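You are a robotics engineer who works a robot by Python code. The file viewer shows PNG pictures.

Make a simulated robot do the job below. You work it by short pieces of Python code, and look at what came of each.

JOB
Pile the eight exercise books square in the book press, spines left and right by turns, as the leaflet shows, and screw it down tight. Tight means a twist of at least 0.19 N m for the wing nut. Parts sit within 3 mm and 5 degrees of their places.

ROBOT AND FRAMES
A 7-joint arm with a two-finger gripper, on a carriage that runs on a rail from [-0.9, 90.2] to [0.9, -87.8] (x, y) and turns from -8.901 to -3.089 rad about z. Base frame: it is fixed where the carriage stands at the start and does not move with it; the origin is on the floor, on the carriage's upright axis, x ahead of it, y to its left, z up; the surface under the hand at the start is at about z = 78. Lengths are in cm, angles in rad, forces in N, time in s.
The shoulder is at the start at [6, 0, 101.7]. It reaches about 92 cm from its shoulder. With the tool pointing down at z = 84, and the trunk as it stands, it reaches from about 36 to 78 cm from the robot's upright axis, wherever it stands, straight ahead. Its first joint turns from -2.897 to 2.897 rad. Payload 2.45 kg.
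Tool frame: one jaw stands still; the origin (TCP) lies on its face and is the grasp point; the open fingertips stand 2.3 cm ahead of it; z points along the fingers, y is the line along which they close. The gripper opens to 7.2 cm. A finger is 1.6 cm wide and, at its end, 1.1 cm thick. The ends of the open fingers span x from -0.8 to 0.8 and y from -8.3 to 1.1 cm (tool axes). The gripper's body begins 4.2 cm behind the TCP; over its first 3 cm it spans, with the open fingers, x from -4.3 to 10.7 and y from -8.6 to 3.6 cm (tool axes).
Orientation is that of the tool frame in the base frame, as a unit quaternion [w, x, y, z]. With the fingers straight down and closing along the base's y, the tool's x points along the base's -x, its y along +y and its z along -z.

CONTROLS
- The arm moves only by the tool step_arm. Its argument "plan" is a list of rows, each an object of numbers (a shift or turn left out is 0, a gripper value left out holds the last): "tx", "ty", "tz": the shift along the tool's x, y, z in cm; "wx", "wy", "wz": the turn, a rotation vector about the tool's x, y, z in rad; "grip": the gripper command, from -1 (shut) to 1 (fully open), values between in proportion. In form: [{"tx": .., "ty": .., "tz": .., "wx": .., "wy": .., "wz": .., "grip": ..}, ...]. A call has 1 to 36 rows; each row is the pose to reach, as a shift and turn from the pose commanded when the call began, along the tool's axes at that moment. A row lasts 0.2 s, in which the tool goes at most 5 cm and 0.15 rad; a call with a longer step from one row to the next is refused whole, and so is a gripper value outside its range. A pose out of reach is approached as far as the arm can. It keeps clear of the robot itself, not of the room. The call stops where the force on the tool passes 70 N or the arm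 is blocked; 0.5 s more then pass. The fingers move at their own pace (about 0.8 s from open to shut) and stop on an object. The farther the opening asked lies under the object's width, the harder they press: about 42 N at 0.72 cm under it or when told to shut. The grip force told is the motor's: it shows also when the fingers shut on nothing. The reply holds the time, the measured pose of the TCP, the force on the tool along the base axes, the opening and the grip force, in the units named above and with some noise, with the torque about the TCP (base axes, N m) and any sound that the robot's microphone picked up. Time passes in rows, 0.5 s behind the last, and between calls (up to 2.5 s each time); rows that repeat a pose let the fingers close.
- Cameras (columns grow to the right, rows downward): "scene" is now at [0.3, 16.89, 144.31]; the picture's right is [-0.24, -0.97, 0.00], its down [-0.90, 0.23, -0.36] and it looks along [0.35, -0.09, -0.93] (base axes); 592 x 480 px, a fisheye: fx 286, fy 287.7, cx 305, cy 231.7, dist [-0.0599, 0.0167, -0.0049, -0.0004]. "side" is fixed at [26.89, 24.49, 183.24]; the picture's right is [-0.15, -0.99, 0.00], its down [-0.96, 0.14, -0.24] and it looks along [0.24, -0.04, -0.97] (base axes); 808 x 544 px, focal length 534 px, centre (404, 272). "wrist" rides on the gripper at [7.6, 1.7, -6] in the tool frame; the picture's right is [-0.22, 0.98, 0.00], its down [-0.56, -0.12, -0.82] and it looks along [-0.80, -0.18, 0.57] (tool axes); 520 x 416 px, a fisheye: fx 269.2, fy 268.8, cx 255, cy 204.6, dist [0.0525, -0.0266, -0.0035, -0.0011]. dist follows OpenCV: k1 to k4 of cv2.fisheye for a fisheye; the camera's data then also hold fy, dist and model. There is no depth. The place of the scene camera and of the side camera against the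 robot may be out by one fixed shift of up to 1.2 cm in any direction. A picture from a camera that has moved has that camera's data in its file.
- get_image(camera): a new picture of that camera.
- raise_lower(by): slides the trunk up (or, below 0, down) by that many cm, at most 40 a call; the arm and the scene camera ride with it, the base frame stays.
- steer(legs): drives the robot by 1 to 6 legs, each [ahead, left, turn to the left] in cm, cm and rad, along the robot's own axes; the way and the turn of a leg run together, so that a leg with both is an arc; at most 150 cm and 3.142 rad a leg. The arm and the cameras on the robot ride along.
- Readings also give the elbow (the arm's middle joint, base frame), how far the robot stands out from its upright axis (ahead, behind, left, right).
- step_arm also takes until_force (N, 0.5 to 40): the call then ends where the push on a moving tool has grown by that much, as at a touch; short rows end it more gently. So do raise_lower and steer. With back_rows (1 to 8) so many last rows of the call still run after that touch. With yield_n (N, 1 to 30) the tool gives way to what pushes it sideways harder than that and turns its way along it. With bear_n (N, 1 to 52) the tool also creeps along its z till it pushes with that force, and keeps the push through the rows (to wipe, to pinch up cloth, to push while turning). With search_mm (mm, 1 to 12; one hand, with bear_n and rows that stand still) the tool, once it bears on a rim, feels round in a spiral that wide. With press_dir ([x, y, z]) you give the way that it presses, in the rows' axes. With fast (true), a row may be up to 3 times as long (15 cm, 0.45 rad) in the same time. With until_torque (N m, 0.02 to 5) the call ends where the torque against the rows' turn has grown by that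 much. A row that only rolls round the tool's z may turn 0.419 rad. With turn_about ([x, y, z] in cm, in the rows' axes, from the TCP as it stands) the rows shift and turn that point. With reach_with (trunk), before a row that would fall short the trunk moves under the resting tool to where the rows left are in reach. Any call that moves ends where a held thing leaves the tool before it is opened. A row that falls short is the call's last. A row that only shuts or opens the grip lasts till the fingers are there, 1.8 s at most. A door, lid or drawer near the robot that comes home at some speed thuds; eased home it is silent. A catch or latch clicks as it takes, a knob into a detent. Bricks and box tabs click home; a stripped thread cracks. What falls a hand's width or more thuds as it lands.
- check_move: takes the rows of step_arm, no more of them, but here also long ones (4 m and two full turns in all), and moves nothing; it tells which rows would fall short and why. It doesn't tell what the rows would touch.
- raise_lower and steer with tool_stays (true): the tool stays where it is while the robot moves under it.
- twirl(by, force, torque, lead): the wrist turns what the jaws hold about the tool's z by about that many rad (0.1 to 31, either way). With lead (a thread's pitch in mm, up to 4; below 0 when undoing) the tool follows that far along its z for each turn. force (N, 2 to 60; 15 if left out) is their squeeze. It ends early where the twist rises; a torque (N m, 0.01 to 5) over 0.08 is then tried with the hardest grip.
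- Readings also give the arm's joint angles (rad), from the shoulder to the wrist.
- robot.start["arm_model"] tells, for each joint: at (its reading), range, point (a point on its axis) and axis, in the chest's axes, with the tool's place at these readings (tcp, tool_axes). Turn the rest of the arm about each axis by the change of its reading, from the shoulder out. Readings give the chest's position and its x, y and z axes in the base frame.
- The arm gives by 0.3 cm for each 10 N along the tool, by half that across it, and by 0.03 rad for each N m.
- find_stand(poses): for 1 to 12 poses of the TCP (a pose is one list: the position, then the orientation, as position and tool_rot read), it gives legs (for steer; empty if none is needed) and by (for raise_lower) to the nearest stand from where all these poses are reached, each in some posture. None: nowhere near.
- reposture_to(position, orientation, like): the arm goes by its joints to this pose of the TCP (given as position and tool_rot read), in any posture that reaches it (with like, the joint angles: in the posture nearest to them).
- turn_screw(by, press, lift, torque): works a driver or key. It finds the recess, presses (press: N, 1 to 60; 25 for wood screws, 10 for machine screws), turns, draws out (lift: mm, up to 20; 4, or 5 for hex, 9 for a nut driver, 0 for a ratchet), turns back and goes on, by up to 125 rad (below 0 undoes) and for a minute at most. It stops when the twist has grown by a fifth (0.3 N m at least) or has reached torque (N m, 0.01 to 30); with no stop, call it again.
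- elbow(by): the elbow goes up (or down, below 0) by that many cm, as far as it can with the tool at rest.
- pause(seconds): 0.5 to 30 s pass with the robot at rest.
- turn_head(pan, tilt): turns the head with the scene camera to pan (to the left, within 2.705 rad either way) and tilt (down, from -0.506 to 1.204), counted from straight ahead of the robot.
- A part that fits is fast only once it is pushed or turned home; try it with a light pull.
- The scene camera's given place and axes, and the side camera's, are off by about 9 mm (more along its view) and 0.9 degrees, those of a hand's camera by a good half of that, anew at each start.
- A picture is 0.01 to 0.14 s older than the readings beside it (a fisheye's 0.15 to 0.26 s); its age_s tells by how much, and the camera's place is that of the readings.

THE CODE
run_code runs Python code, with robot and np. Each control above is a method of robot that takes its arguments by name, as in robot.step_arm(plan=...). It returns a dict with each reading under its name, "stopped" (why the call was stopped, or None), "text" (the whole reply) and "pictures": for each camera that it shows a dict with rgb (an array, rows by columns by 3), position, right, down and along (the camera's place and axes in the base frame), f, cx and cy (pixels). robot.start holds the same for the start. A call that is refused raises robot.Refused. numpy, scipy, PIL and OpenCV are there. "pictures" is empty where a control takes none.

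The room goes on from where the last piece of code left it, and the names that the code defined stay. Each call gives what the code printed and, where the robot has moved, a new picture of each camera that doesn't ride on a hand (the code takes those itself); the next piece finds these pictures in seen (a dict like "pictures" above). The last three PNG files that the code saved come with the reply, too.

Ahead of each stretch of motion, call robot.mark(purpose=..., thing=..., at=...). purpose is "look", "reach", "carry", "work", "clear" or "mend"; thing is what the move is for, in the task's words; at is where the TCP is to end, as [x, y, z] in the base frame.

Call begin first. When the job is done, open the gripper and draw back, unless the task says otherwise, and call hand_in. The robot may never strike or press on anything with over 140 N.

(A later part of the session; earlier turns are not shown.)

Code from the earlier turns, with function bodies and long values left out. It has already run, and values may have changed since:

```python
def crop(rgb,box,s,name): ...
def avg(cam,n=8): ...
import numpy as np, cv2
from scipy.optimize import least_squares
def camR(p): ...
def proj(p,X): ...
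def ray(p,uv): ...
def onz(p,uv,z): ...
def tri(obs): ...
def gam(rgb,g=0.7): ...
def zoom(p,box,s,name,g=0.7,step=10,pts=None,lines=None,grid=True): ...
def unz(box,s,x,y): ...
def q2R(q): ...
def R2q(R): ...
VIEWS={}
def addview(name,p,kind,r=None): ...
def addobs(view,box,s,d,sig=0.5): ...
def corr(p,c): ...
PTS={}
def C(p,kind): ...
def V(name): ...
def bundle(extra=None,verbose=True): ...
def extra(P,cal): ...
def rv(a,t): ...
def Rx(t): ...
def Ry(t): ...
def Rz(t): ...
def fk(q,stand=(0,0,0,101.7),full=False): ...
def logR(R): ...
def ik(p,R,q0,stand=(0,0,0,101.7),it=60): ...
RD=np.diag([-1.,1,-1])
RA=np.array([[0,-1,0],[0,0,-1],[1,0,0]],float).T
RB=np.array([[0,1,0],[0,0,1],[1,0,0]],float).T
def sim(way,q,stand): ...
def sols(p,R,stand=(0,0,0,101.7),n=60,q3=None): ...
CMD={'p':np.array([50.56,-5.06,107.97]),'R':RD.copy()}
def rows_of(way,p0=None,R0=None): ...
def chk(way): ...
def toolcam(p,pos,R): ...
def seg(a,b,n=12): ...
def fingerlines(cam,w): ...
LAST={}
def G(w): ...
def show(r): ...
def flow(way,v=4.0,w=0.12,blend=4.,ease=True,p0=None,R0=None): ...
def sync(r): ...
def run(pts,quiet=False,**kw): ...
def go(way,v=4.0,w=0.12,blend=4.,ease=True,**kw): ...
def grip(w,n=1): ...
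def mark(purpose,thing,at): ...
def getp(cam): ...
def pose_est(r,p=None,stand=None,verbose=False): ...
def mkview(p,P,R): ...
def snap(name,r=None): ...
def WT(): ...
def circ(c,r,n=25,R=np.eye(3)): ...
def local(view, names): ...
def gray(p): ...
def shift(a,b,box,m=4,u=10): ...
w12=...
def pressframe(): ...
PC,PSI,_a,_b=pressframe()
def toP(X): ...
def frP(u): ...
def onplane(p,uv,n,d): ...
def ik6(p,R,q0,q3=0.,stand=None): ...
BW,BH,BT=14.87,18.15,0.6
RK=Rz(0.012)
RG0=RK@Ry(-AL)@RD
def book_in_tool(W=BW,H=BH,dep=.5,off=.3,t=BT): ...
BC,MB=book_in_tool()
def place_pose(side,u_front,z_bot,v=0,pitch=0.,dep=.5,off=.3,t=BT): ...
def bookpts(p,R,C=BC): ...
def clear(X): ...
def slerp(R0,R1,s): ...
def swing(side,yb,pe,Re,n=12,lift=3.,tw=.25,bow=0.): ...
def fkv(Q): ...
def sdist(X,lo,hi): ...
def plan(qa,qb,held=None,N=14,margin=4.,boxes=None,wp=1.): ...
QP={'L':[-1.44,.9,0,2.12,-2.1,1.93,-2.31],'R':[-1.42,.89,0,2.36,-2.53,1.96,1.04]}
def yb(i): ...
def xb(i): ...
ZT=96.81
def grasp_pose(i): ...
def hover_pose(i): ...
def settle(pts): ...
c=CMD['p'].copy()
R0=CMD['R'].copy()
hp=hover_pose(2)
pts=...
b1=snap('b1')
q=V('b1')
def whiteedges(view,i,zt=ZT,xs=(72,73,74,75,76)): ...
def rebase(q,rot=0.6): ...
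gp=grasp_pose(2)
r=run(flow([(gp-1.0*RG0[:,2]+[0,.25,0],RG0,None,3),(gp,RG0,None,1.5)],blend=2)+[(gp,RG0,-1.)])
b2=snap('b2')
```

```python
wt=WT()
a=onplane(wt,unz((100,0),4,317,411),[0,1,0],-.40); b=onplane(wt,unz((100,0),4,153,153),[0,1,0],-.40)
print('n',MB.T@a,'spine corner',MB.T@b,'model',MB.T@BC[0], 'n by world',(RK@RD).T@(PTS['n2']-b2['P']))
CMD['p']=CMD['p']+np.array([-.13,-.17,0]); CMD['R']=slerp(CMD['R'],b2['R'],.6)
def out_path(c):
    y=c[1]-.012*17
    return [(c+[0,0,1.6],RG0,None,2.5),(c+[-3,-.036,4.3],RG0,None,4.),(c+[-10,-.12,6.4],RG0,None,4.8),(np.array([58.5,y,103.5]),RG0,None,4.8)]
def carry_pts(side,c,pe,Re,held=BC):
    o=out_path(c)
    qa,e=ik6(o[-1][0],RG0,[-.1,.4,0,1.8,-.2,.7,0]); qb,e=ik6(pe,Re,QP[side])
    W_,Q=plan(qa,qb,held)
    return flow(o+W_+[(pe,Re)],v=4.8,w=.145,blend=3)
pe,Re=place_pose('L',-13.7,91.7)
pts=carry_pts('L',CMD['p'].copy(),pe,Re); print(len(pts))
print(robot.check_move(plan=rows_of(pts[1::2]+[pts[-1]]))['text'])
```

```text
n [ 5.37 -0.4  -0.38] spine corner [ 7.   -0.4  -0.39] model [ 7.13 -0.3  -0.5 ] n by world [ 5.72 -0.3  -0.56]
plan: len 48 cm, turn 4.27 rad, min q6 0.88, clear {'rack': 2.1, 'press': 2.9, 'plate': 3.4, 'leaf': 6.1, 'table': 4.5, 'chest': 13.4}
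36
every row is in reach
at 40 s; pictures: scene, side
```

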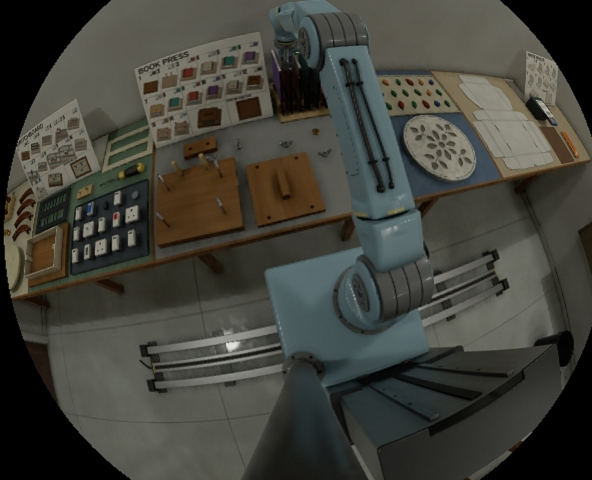

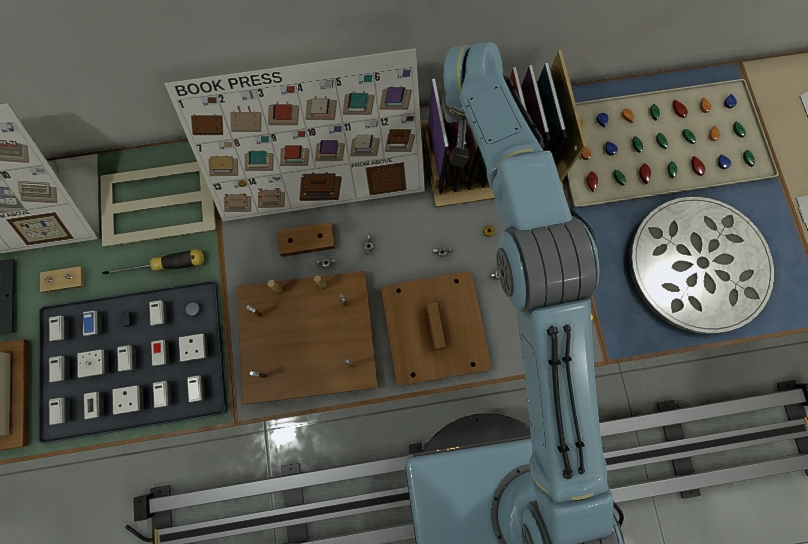

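```python
def maxstep(pts):
    P=[CMD['p']]+[p[0] for p in pts]; R=[CMD['R']]+[p[1] for p in pts]
    return max(np.linalg.norm(P[i+1]-P[i]) for i in range(len(pts))),max(np.linalg.norm(logR(R[i+1]@R[i].T)) for i in range(len(pts)))
print(maxstep(pts))
mark('carry','red book',place_pose('L',-13.7,80.7)[0])
try:
    r=run(pts)
    b3=snap('b3')
    zoom(b3,(0,0,520,416),2.5,'a.png',step=20)
except robot.Refused as e: print('refused',e)
```

```text
(np.float64(4.711613283990765), np.float64(0.14336459600489093))
t 47.2 pos [29.01, 42.32, 92.29] dcmd [ 0.05 -0.   -0.01] drot [-0.0009, 0.0011, -0.0019] F [-0.7, 0.8, -0.7] T [0.01, 0.09, -0.03] w 0.55 gf 40.9 stop None
   q [-1.491, 0.901, -0.061, 2.121, -2.047, 1.864, -2.29] elbow [8.91, 38.81, 124.06] trunk [-50.0, 9.0]
   | joints allow a turn about the tool's z of: [5.76, -0.698]
   est [29.02 42.33 92.28] spread [[-0.02, -0.07, -0.06], [-0.01, -0.01, 0.01], [0.04, 0.08, 0.05]] rot-cmd [-0.0006, -0.001, -0.0012] fk-cam [-0.0013, 0.0015, -0.0007]
at 47 s; pictures: scene, side, a.png
```

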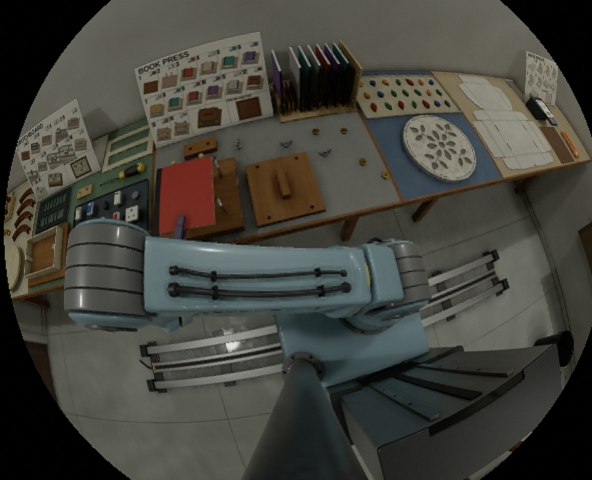

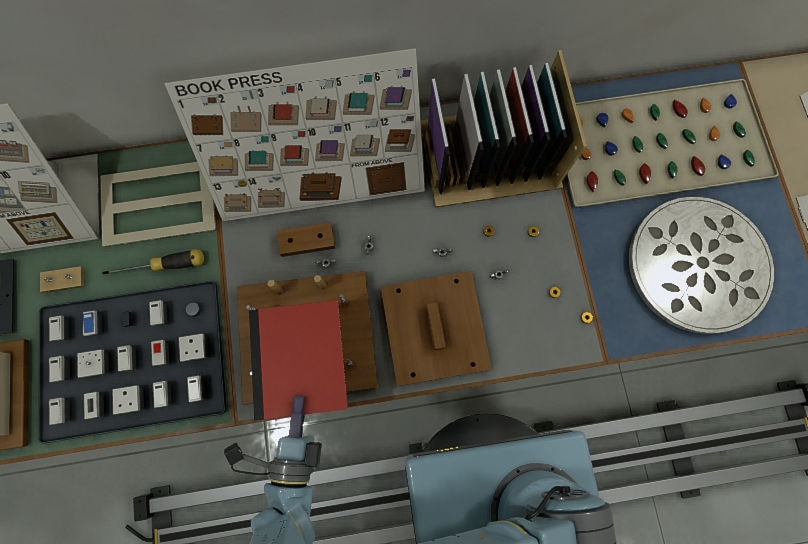

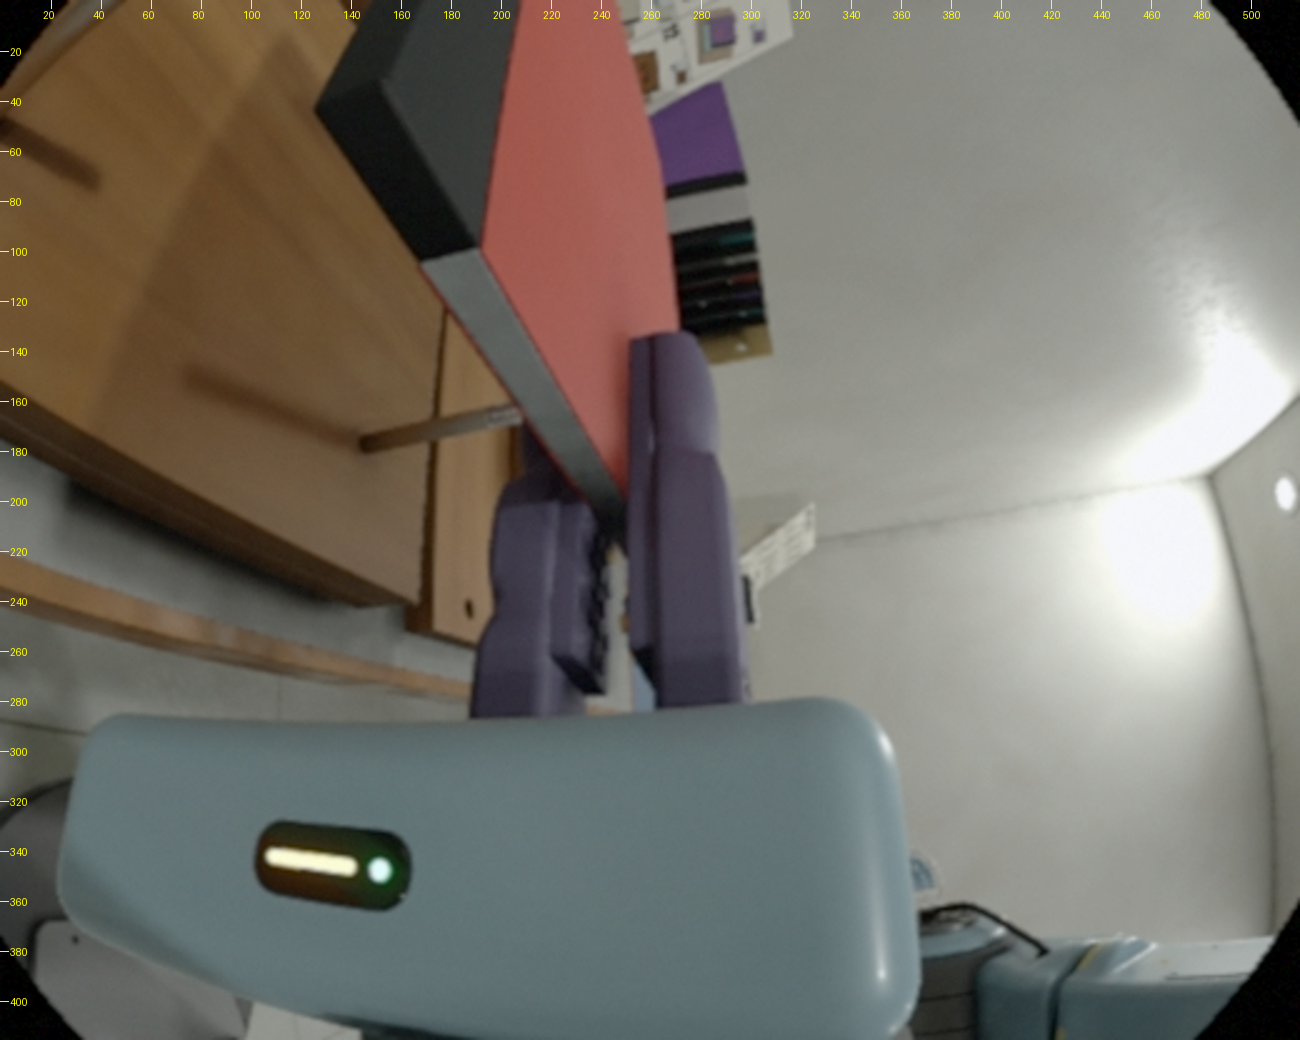

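```python
def lin(p): return (p['rgb'].astype(np.float32)/255)**1.0
def edgefit(p,q,u0,v0,yaw,W,H,z,sides='FBLR',rng=.5,skip=None,pitch=0.,n=25):
    """rectangle in the press frame; returns per side offset and slope of the measured edge"""
    img=lin(p); out={}; pts=[]
    Rr=Rz(yaw)
    for sd_ in sides:
        nrm={'F':[-1,0,0],'B':[1,0,0],'L':[0,1,0],'R':[0,-1,0]}[sd_]; nrm=np.array(nrm,float); tan=np.array([abs(nrm[1]),abs(nrm[0]),0.])
        half=(H/2 if sd_ in 'FB' else W/2); ln=(W/2 if sd_ in 'FB' else H/2)-.6
        T=[];D=[];S=[]
        for t in np.linspace(-ln,ln,n):
            if skip and skip(sd_,t): continue
            ds=np.linspace(-rng,rng,81); L=(nrm[None]*(half+ds[:,None])+tan*t); zz=z-pitch*(L[:,0]+H/2); L=L@Rr.T+[u0,v0,0]; L[:,2]=zz
            prof=0
            for dt in(-.2,0,.2):
                uv=proj(q,(L+Rr@tan*dt)@Rz(PSI).T+PC).astype(np.float32); prof=prof+cv2.remap(img,uv[None,:,0],uv[None,:,1],cv2.INTER_CUBIC)[0]
            g=np.linalg.norm(np.gradient(cv2.GaussianBlur(prof[None],(0,0),3)[0],axis=0),axis=1); j=g.argmax()
            if 3<j<77:
                w_=np.maximum(g[max(0,j-12):j+13]-.5*g[j],0); T.append(t); D.append((w_*ds[max(0,j-12):j+13]).sum()/w_.sum()); S.append(g[j])
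        T=np.array(T);D=np.array(D)
        if len(T)<5: continue
        f=least_squares(lambda c:c[0]+c[1]*T-D,[np.median(D),0],loss='cauchy',f_scale=.025)
        out[sd_]=(half+f.x[0],f.x[1],np.median(np.abs(f.fun)),len(T))
        pts+=[proj(q,frP(Rr@(nrm*(half+d)+tan*t)+[u0,v0,z-pitch*((nrm*(half+d)+tan*t)[0]+H/2)]))[0] for t,d in zip(T,D)]
    return out,pts
def rect(p,q,u0,v0,yaw,W,H,z,verbose=True,**kw):
    o,pts=edgefit(p,q,u0,v0,yaw,W,H,z,**kw)
    sg={'F':1,'B':-1,'L':1,'R':-1}
    yw={k:yaw+sg[k]*o[k][1] for k in o}
    e={'F':u0-o['F'][0] if 'F' in o else np.nan,'B':u0+o['B'][0] if 'B' in o else np.nan,'L':v0+o['L'][0] if 'L' in o else np.nan,'R':v0-o['R'][0] if 'R' in o else np.nan}
    res=dict(u=(e['F']+e['B'])/2,v=(e['L']+e['R'])/2,H=e['B']-e['F'],W=e['L']-e['R'],yaw=float(np.median(list(yw.values()))),**e)
    if verbose: print({k:round(float(v),3) for k,v in res.items()},{k:(round(yw[k],4),round(float(o[k][2]),3),o[k][3]) for k in o})
    return res,pts
SV=V('side0'); sd=getp('side')
res,ep=rect(sd,SV,-13.7+BH/2,0,0,BW,BH,92.25,skip=lambda s,t:s=='F' and abs(t)<1.6)
zoom(sd,(225,270,385,440),7,'a.png',pts=ep)
wt=WT()
L=[proj(wt,seg(BC[i]+[0,.19,0],BC[(i+1)%4]+[0,.19,0],30)) for i in range(4)]
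zoom(b3,(110,0,310,240),5,'b.png',step=20,lines=L)
```

```text
{'u': -4.765, 'v': -0.262, 'H': 18.356, 'W': 15.183, 'yaw': -0.002, 'F': -13.943, 'B': 4.413, 'L': 7.329, 'R': -7.854} {'F': (np.float64(0.023), 0.024, 20), 'B': (np.float64(-0.0093), 0.021, 25), 'L': (np.float64(-0.0033), 0.022, 25), 'R': (np.float64(-0.0004), 0.014, 25)}
at 47 s; pictures: a.png, b.png
```

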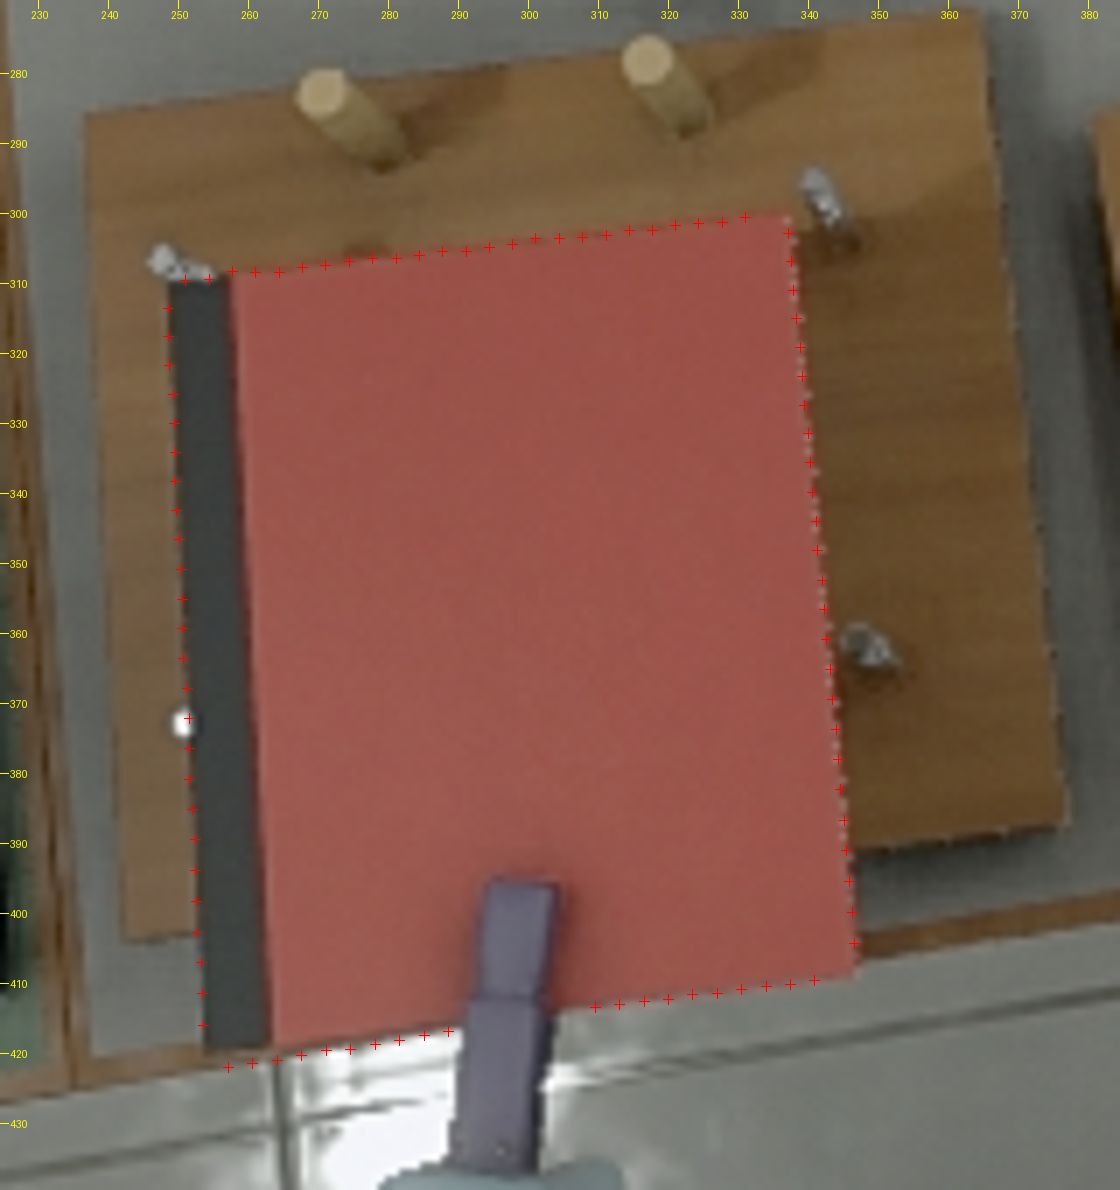

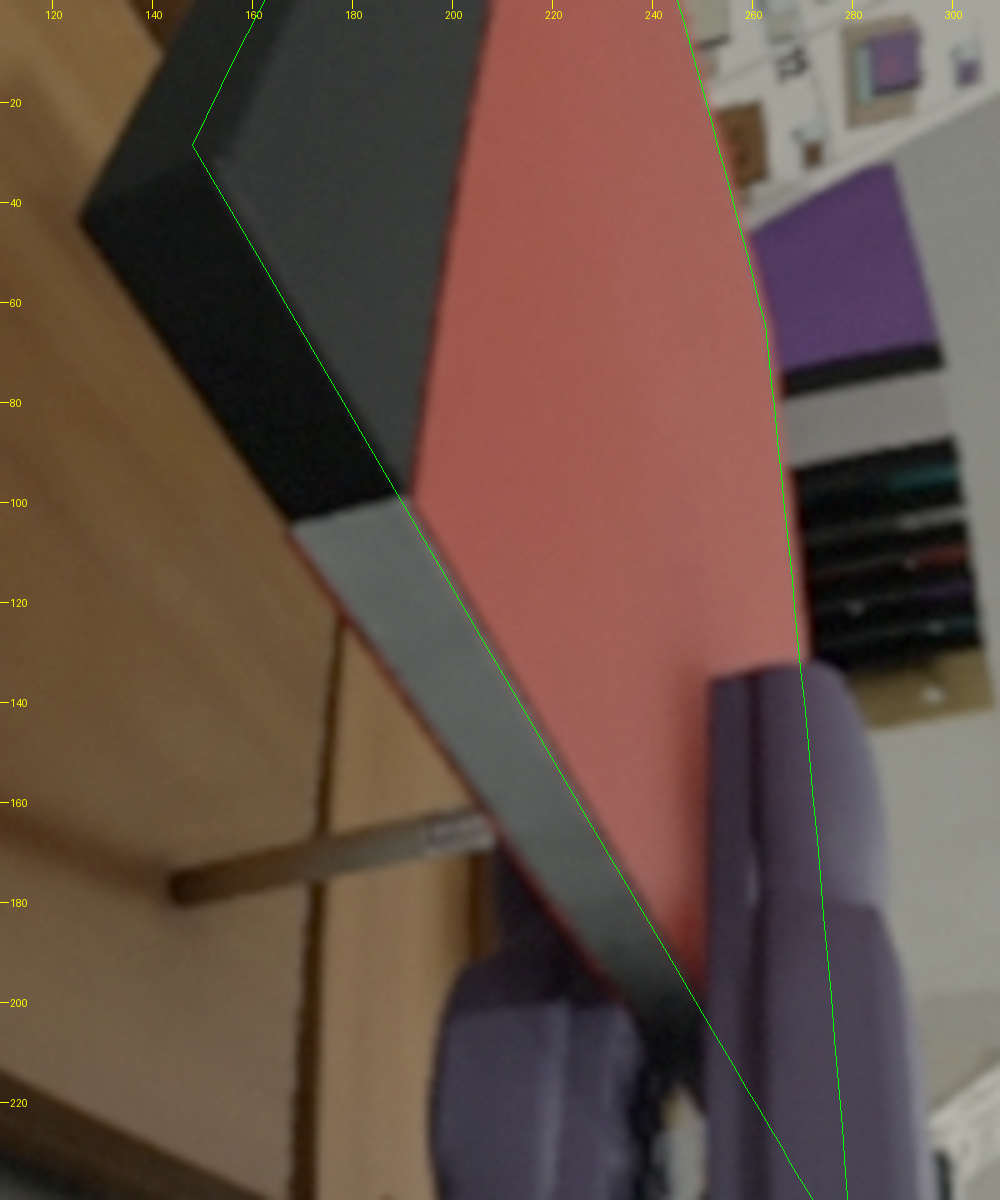

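```python
c=CMD['p'].copy(); Rc=CMD['R'].copy()
dv=Rz(PSI)@np.array([0,.23,0]); ZB=80.67
zf=ZB+.58+.11+.08     # TCP height: book under the fixed jaw
pf=c+dv; pf[2]=zf
r=run(settle(flow([(c+dv+[0,0,-1.2],Rc,None,2.),(pf+[0,0,1.0],Rc,None,3.5),(pf,Rc,None,1.)],blend=2)))
b4=snap('b4'); q=V('b4'); sd=getp('side')
res,ep=rect(sd,SV,-13.8+BH/2,0,0,15.05,BH,ZB+.6,skip=lambda s,t:s=='F' and abs(t)<1.6)
zoom(sd,(225,270,385,440),6,'a.png',pts=ep)
L=[proj(q,seg(PTS['bFL'],PTS['bFR'],30)),proj(q,seg(PTS['bFL'],PTS['bBL'],30))]
zoom(b4,(0,0,340,300),4,'b.png',step=20,lines=L)
```

```text
t 48.8 pos [28.88, 42.35, 81.4] dcmd [-0.08 -0.2  -0.04] drot [0.0007, -0.0031, 0.004] F [-1.0, -0.2, 4.4] T [-0.09, -0.07, 0.0] w 0.55 gf 40.5 stop None
   q [-1.464, 1.171, -0.023, 1.997, -2.066, 1.885, -2.149] elbow [10.29, 43.65, 113.82] trunk [-50.0, 9.0]
   | joints allow a turn about the tool's z of: [5.585, -0.873]
   est [28.92 42.41 81.52] spread [[-0.0, -0.06, 0.05], [-0.04, -0.06, -0.12], [0.04, 0.12, 0.07]] rot-cmd [0.0015, -0.0046, 0.0036] fk-cam [-0.0029, -0.0014, 0.0]
{'u': -4.845, 'v': 0.008, 'H': 18.255, 'W': 15.224, 'yaw': 0.008, 'F': -13.972, 'B': 4.282, 'L': 7.62, 'R': -7.604} {'F': (np.float64(0.007), 0.015, 20), 'B': (np.float64(0.01), 0.02, 25), 'L': (np.float64(0.0078), 0.022, 25), 'R': (np.float64(0.0087), 0.023, 25)}
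at 49 s; pictures: scene, side, a.png, b.png
```

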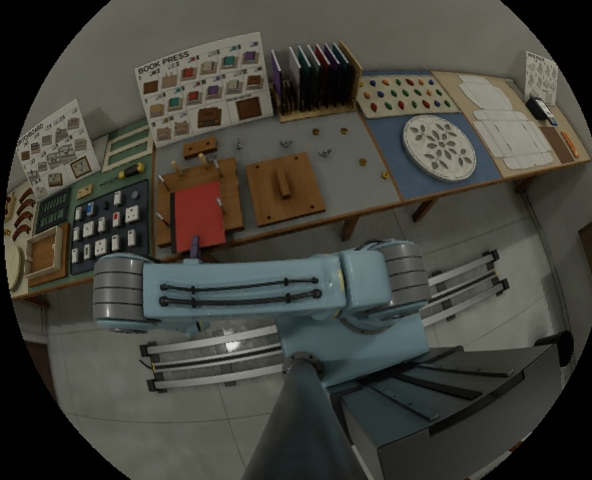

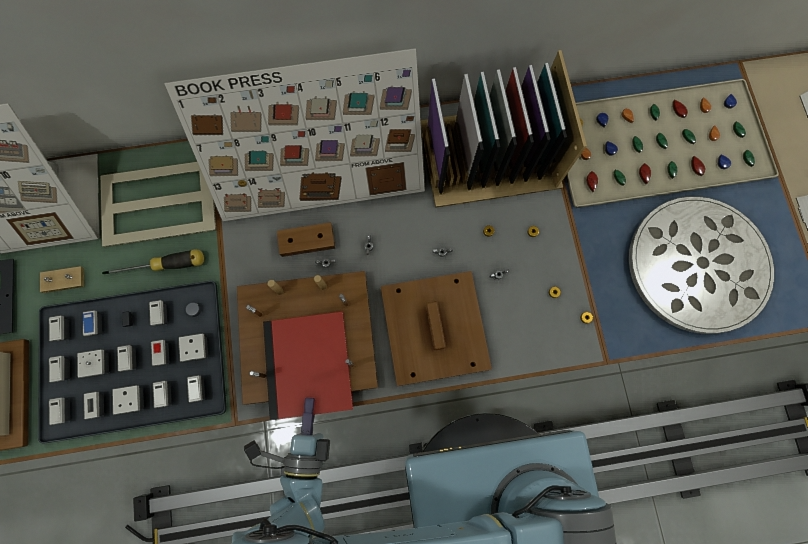

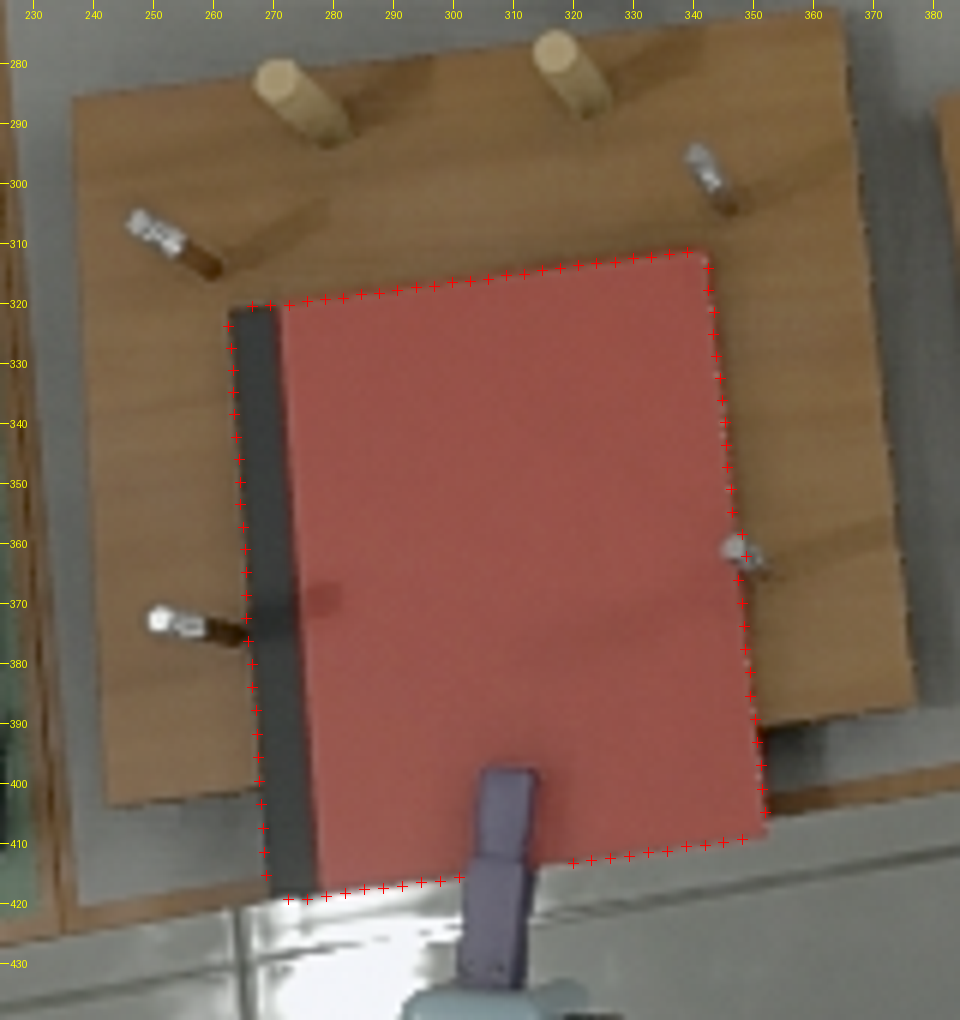

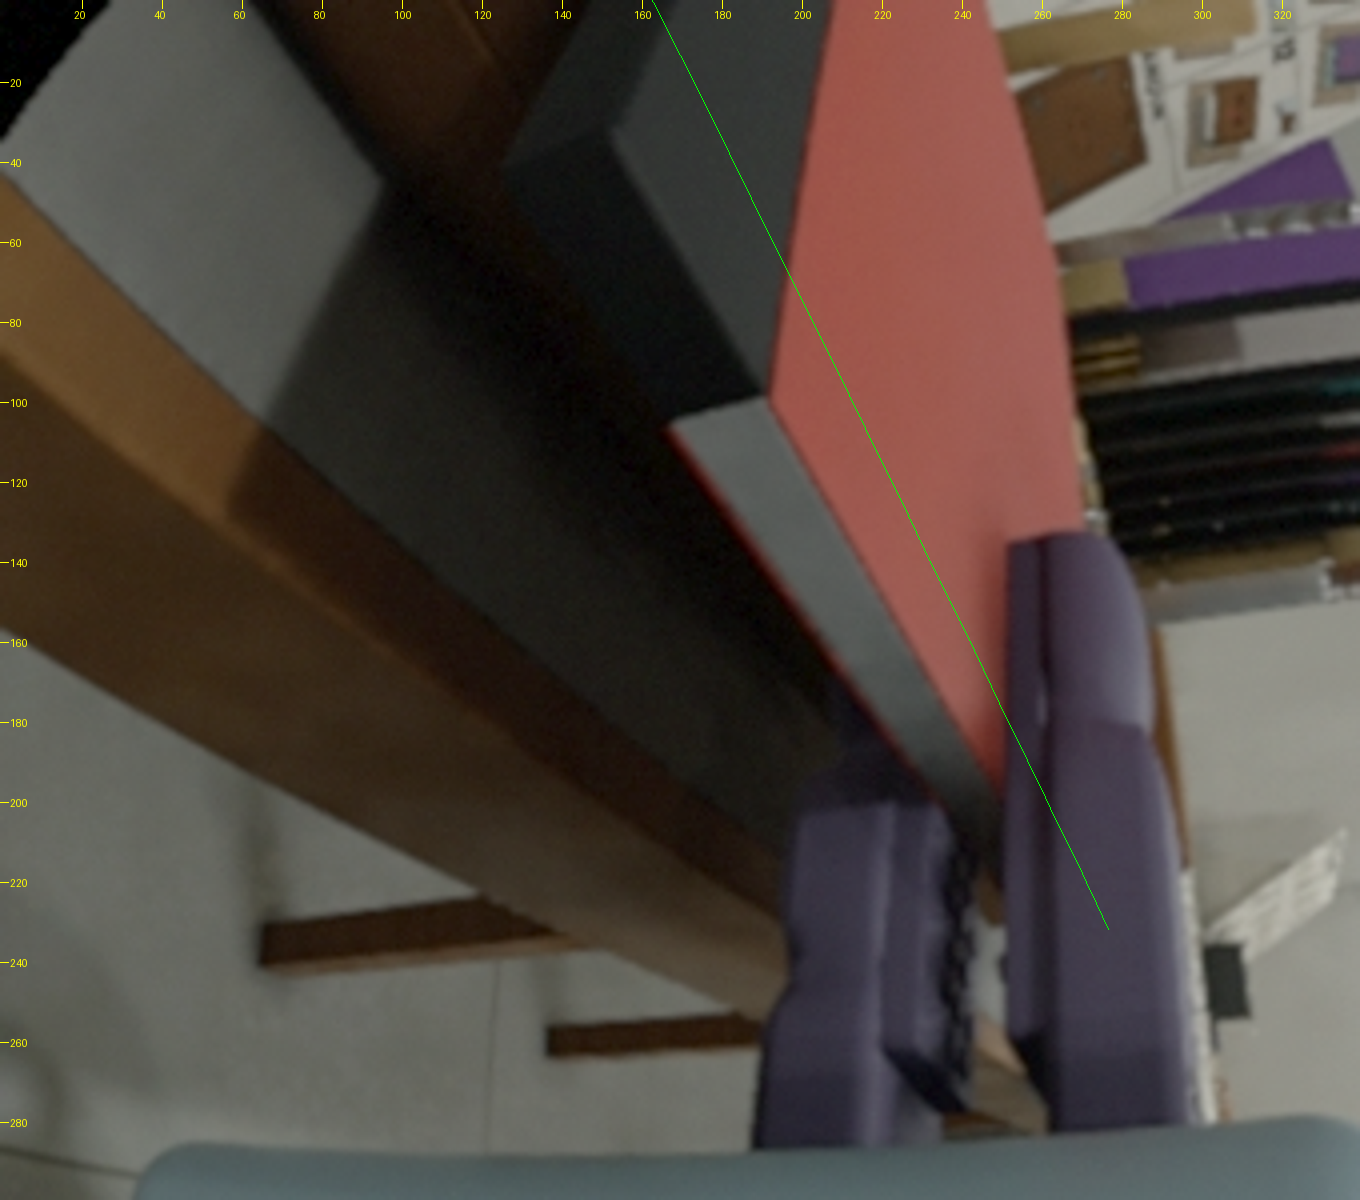

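```python
PIT=.35
def pushR(side): return Rz(PSI)@Ry(PIT)@(RB if side=='L' else RA)
KP={'L':np.array([0,-2.0,2.4]),'R':np.array([0,0.5,2.4])}
def kpose(side,u,v,z): return frP([u,v,z])-pushR(side)@KP[side]
U=Rz(PSI)@np.array([1.,0,0]); VV=Rz(PSI)@np.array([0,1.,0])
c=CMD['p'].copy(); Rc=CMD['R'].copy(); Rp_=pushR('L')
mark('clear','red book',c-3.7*U)
pts=[(c+[0,0,.1],Rc,G(1.3)),(c+[0,0,.35],Rc,G(1.3))]
pts+=flow([(c+[0,0,.35]-3.9*U,Rc,None,2.5),(kpose('L',-14.8,0,81.5),Rp_,None,2.5)],blend=1.2,p0=c+[0,0,.35],R0=Rc,w=.14)
r=run(pts)
mark('work','red book',kpose('L',-9.2,0,81.5))
r=run(settle(flow([(kpose('L',-13.6,0,81.5),Rp_,None,.8),(kpose('L',-9.55,0,81.5),Rp_,None,1.2)],blend=3)))
b5=snap('b5'); q=V('b5'); sd=getp('side')
res,ep=rect(sd,SV,-.35,0,0,15.15,18.25,81.35,skip=lambda s,t:s=='F' and abs(t)<1.6)
zoom(sd,(225,265,385,425),6,'a.png',pts=ep)
zoom(b5,(0,0,340,300),4,'b.png',step=20)
```

```text
t 50.9 pos [25.98, 42.02, 84.14] dcmd [ 0.2  -0.09 -0.06] drot [-0.0037, -0.0011, 0.0008] F [-0.2, 0.2, -0.4] T [0.02, -0.03, -0.01] w 1.3 gf 0.0 stop None
   q [-1.347, 0.942, 0.175, 2.241, -2.157, 1.632, -2.04] elbow [13.04, 39.35, 122.59] trunk [-50.0, 9.0]
   | joints allow a turn about the tool's z of: [5.585, -1.047]
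t 52.5 pos [30.97, 41.96, 83.93] dcmd [-0.06 -0.   -0.27] drot [-0.003, -0.0042, -0.0004] F [0.4, -0.2, 0.6] T [-0.01, 0.0, 0.01] w 1.3 gf 0.1 stop None
   q [-1.271, 0.941, 0.105, 2.218, -2.239, 1.559, -2.033] elbow [15.73, 38.71, 122.36] trunk [-50.0, 9.0]
   | joints allow a turn about the tool's z of: [5.585, -1.222]
   est [31.05 41.97 84.  ] spread [[0.04, -0.07, -0.02], [-0.08, -0.01, -0.07], [0.04, 0.09, 0.09]] rot-cmd [-0.0008, -0.0017, 0.0012] fk-cam [0.0014, -0.0005, -0.0011]
{'u': -0.278, 'v': -0.083, 'H': 18.213, 'W': 15.176, 'yaw': 0.0, 'F': -9.385, 'B': 8.828, 'L': 7.505, 'R': -7.671} {'F': (np.float64(0.0009), 0.026, 20), 'B': (np.float64(-0.0014), 0.017, 25), 'L': (np.float64(-0.0008), 0.024, 25), 'R': (np.float64(0.0025), 0.034, 25)}
at 53 s; pictures: scene, side, a.png, b.png
```

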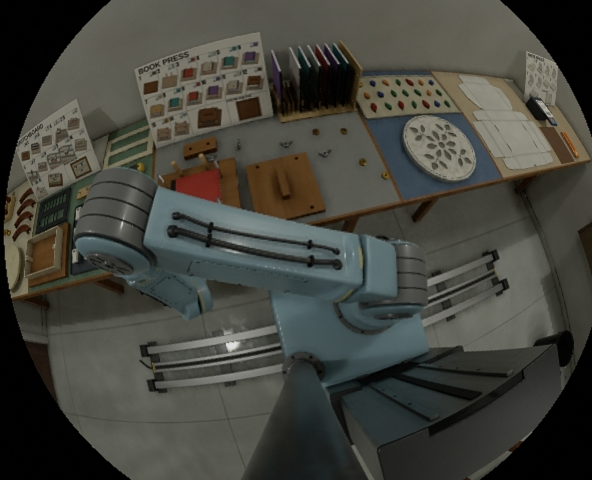

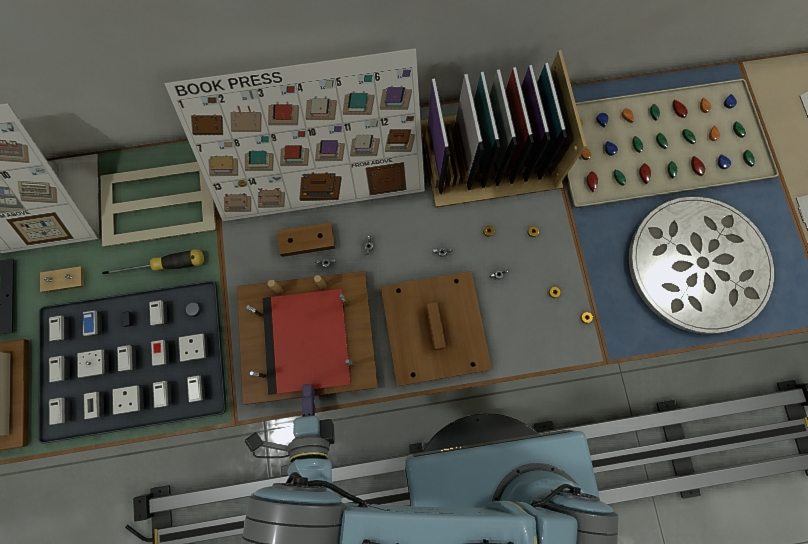

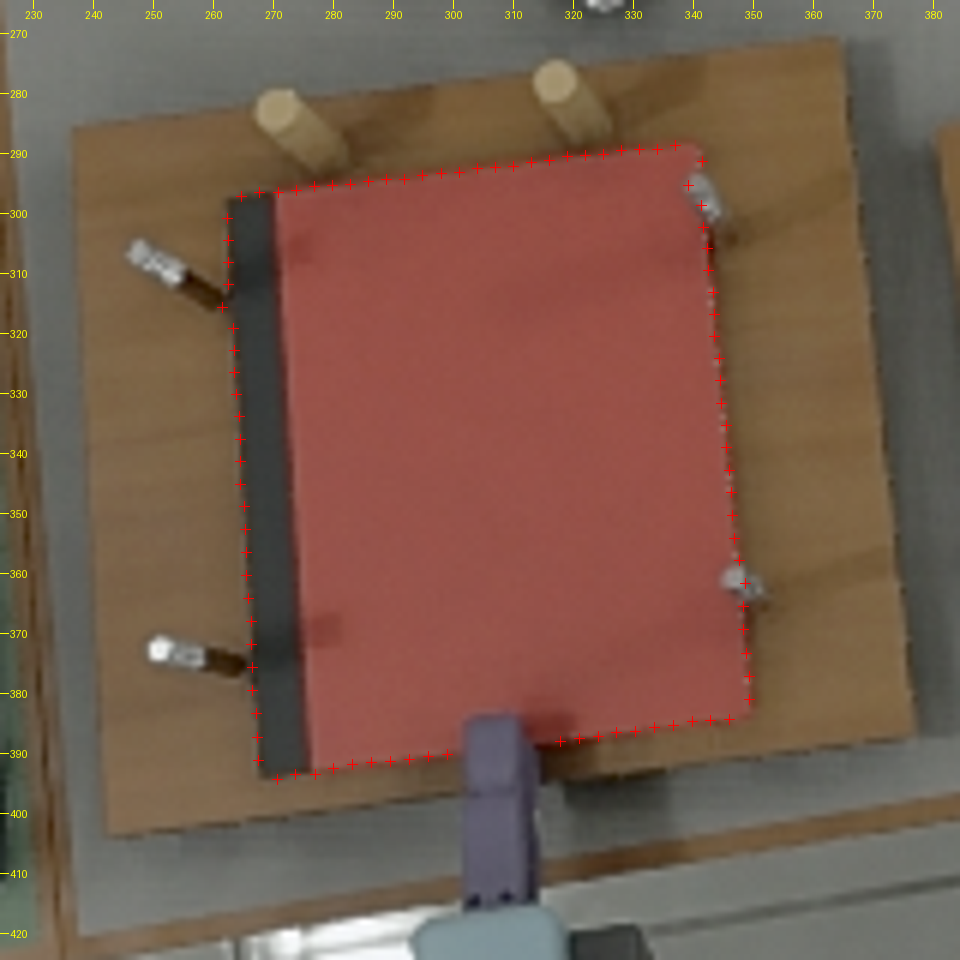

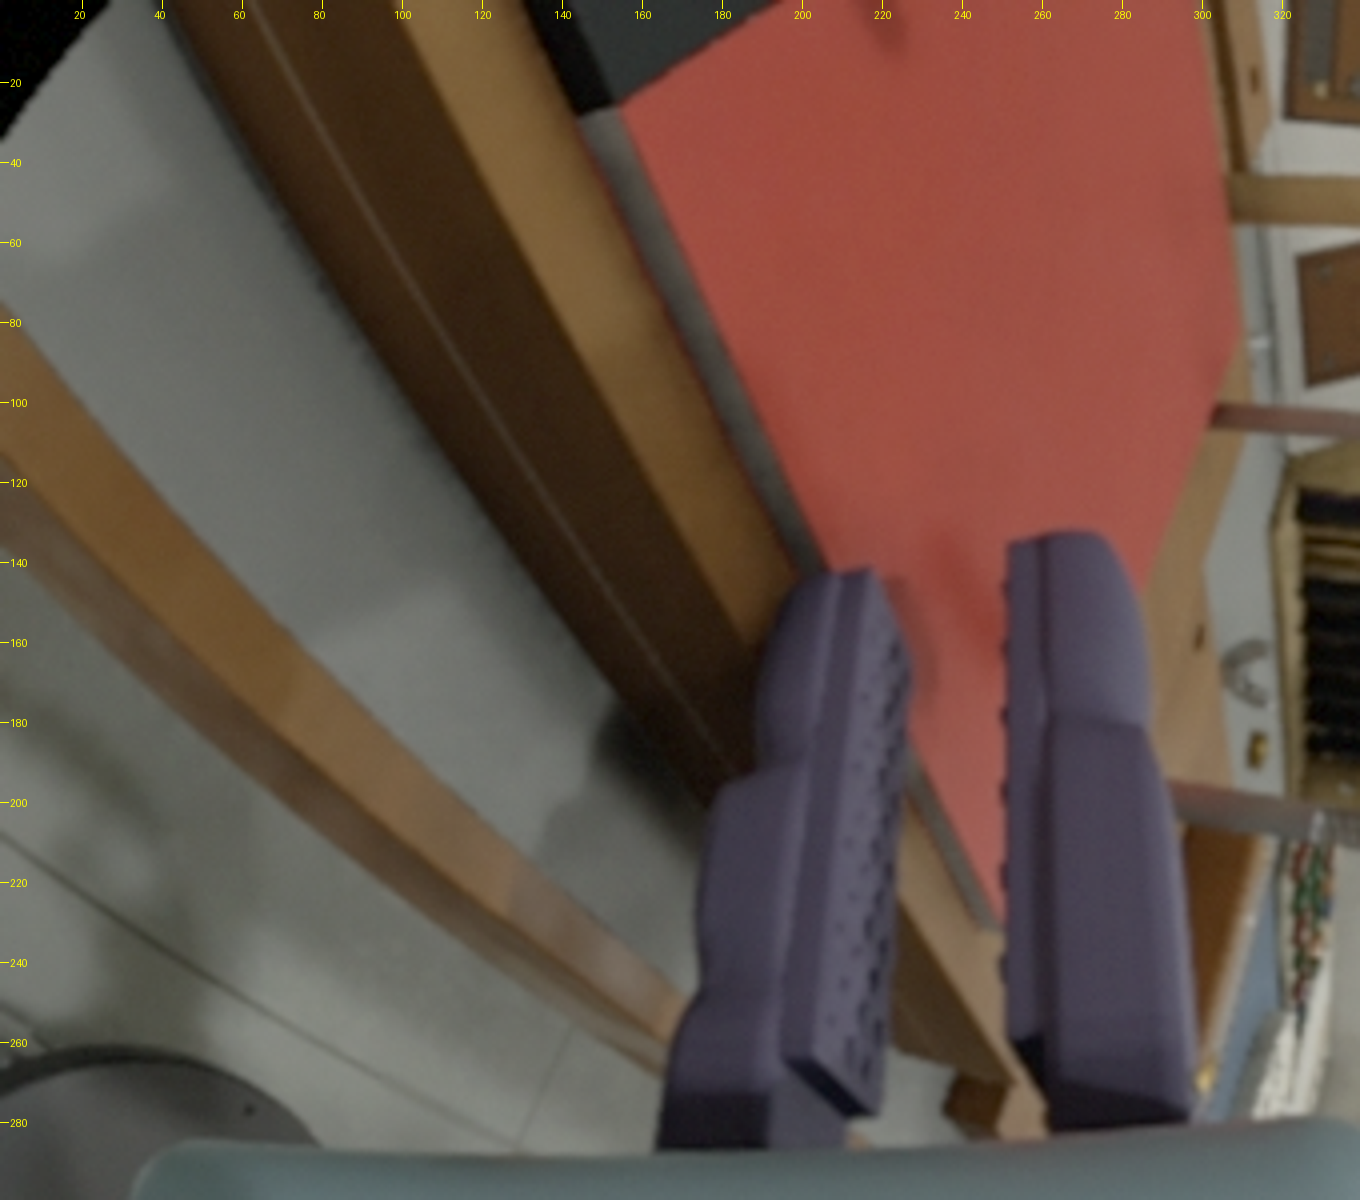

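```python
def back_pts(side,i,hp=None,Rh=None):
    c=CMD['p'].copy(); Rc=CMD['R'].copy(); hp=hover_pose(i) if hp is None else hp; Rh=RG0 if Rh is None else Rh
    p1=c-1.2*U+[0,0,2.0]
    qa,e=ik6(p1,Rc,LAST['r']['joint angles']); p2=hp+[-1.5,0,1.0]; qb,e2=ik6(p2,Rh,[-.1,.8,0,1.1,-.3,1.2,-.3])
    W_,Q=plan(qa,qb,None,N=16,margin=3.)
    return flow([(c-.7*U+[0,0,.3],Rc,None,2.),(p1,Rc)]+W_+[(p2,Rh),(hp,Rh,None,2.5)],v=4.8,w=.146,blend=2.5)
r=run([(kpose('L',-9.3,0,81.5),Rp_),(kpose('L',-9.17,0,81.5),Rp_)])
pts=settle(back_pts('L',3)); print(len(pts),maxstep(pts))
print(robot.check_move(plan=rows_of(pts[1::2]+[pts[-1]]))['text'])
```

```text
t 53.2 pos [31.42, 41.92, 84.12] dcmd [ 0.01 -0.03 -0.08] drot [-0.003, -0.0042, -0.0004] F [-0.9, -0.2, 0.2] T [-0.02, 0.03, 0.01] w 1.3 gf 0.1 stop None
   q [-1.267, 0.941, 0.101, 2.215, -2.244, 1.553, -2.035] elbow [15.86, 38.43, 122.21] trunk [-50.0, 9.0]
   | joints allow a turn about the tool's z of: [5.585, -1.222]
plan: len 64 cm, turn 4.49 rad, min q6 1.19, clear {'rack': 2.1, 'press': 2.2, 'plate': 12.4, 'leaf': 2.8, 'table': 3.5, 'chest': 11.5}
35 (np.float64(2.79949147016474), np.float64(0.14363610830894857))
would fall short: row 12, 13, 14, 15 (row 12: joint 5, 7 at its end (1 is at the shoulder); short by 0.8 cm and 1.012 rad; another posture of the arm reaches the last pose; with reach_with the robot looks for a place from which the rows are in reach)
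at 53 s; pictures: scene, side
```

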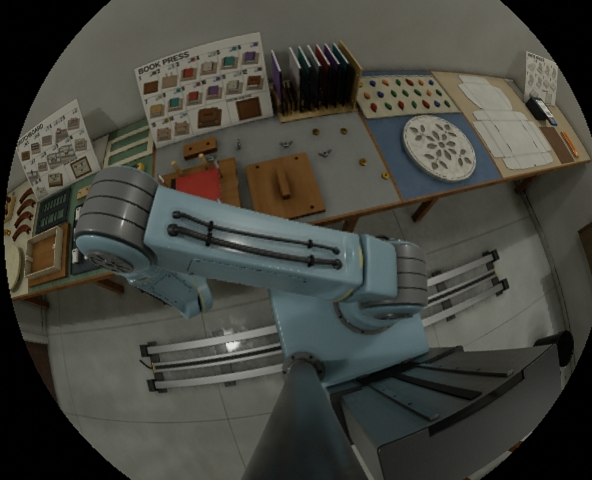

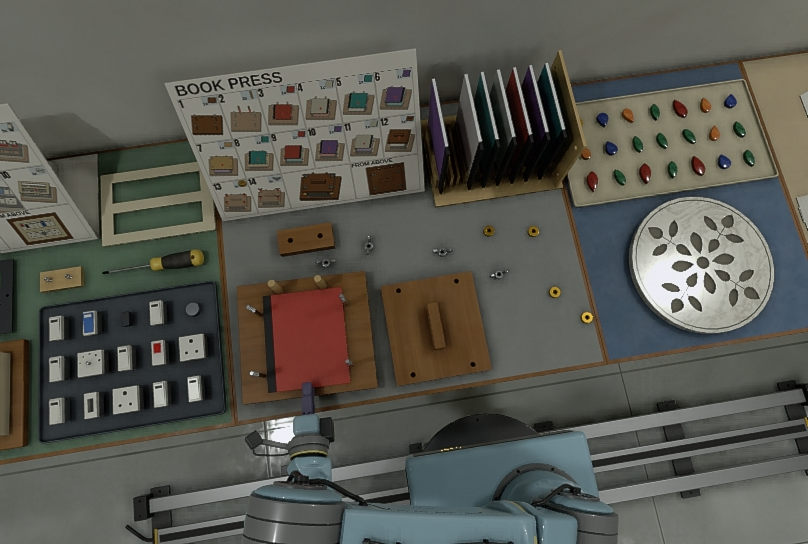

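```python
for d in rows_of(pts)[14:30]: w_=np.array([d['wx'],d['wy'],d['wz']]); print(w_,np.linalg.norm(w_).round(2))
_rows_of=rows_of
def rows_of(way,p0=None,R0=None):
    rows=_rows_of(way,p0,R0); prev=np.zeros(3)
    for d in rows:
        w_=np.array([d['wx'],d['wy'],d['wz']]); a=np.linalg.norm(w_)
        if a>1:
            alt=w_*(1-2*np.pi/a)
            if np.linalg.norm(alt-prev)<np.linalg.norm(w_-prev): w_=alt
        d['wx'],d['wy'],d['wz']=map(float,w_); prev=w_
    return rows
W=np.array([[d['wx'],d['wy'],d['wz']] for d in rows_of(pts)]); print(np.linalg.norm(np.diff(W,axis=0),axis=1).max(),np.linalg.norm(W,axis=1).max())
print(robot.check_move(plan=rows_of(pts))['text'])
sd=getp('side'); res,ep=rect(sd,SV,0,0,0,15.15,18.25,81.35,skip=lambda s,t:s=='F' and abs(t)<1.6)
```

```text
[-0.45 -1.09  1.55] 1.95
[-0.51 -1.17  1.66] 2.09
[-0.57 -1.24  1.77] 2.23
[-0.63 -1.31  1.88] 2.38
[-0.7  -1.38  1.99] 2.52
[-0.76 -1.45  2.1 ] 2.66
[-0.84 -1.51  2.2 ] 2.8
[-0.91 -1.57  2.31] 2.94
[-0.99 -1.63  2.42] 3.08
[ 1.02  1.59 -2.4 ] 3.06
[ 1.    1.5  -2.29] 2.92
[ 0.99  1.41 -2.18] 2.78
[ 0.96  1.31 -2.07] 2.64
[ 0.94  1.22 -1.96] 2.49
[ 0.91  1.13 -1.85] 2.35
[ 0.88  1.04 -1.74] 2.21
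0.15303008726367773 4.444297357428493
every row is in reach
{'u': 0.042, 'v': -0.096, 'H': 18.204, 'W': 15.202, 'yaw': -0.0, 'F': -9.06, 'B': 9.144, 'L': 7.504, 'R': -7.697} {'F': (np.float64(0.0028), 0.027, 20), 'B': (np.float64(-0.0042), 0.019, 25), 'L': (np.float64(-0.0008), 0.025, 25), 'R': (np.float64(0.0001), 0.046, 25)}
at 53 s; pictures: scene, side
```

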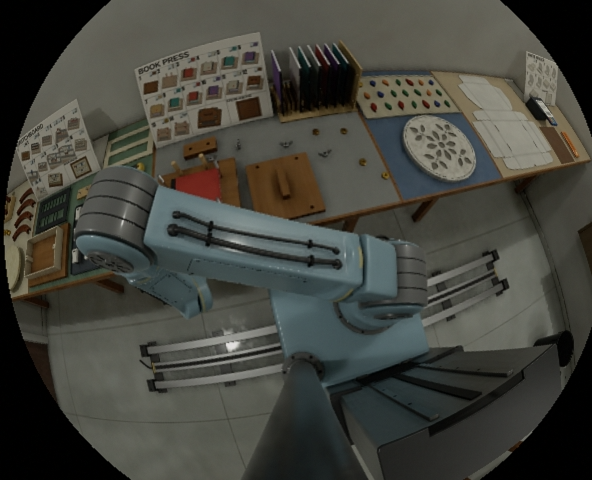

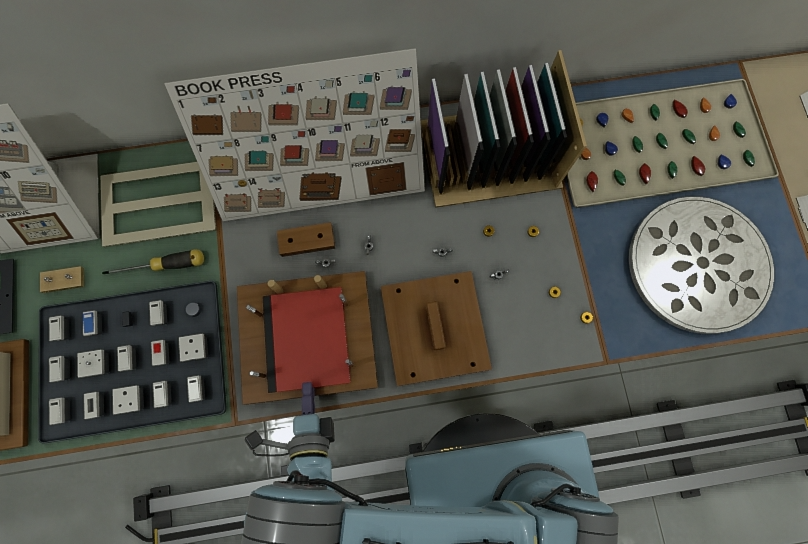

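```python
mark('reach','grey book',grasp_pose(3))
try: r=run(pts)
except robot.Refused as e:
    print('refused',e)
b6=snap('b6'); q=V('b6')
for i in (3,4): e=whiteedges('b6',i); print(i,yb(i),e[:,1],e[:,2],e[:,1:].mean())
zoom(b6,(100,0,400,300),3,'a.png',step=20,pts=proj(q,[PTS[k+str(i)] for k in 'nf' for i in (1,3,4,5,6,7,8)]))
```

```text
t 60.4 pos [74.71, 5.68, 100.17] dcmd [-0.03 -0.16 -0.26] drot [-0.0016, -0.0043, 0.0039] F [0.1, -0.4, -0.3] T [0.0, 0.02, 0.0] w 1.3 gf 0.0 stop None
   q [0.012, 0.864, 0.052, 1.045, -0.38, 1.211, -0.314] elbow [39.4, 4.69, 125.22] trunk [-50.0, 9.0]
   | joints allow a turn about the tool's z of: [4.538, -2.967]
   est [ 74.72   5.7  100.21] spread [[0.07, 0.0, 0.04], [-0.01, -0.02, -0.04], [-0.05, 0.02, 0.0]] rot-cmd [-0.0014, -0.0029, 0.0056] fk-cam [0.0013, 0.0001, 0.0011]
3 5.139244478157583 [4.79 4.8  4.81 4.79 4.51] [5.33 5.34 5.34 5.36 5.4 ] 5.046244478157583
4 2.1538303848197935 [1.92 1.91 1.92 1.94 1.94] [2.42 2.43 2.43 2.44 2.45] 2.1838303848197937
at 60 s; pictures: scene, side, a.png
```

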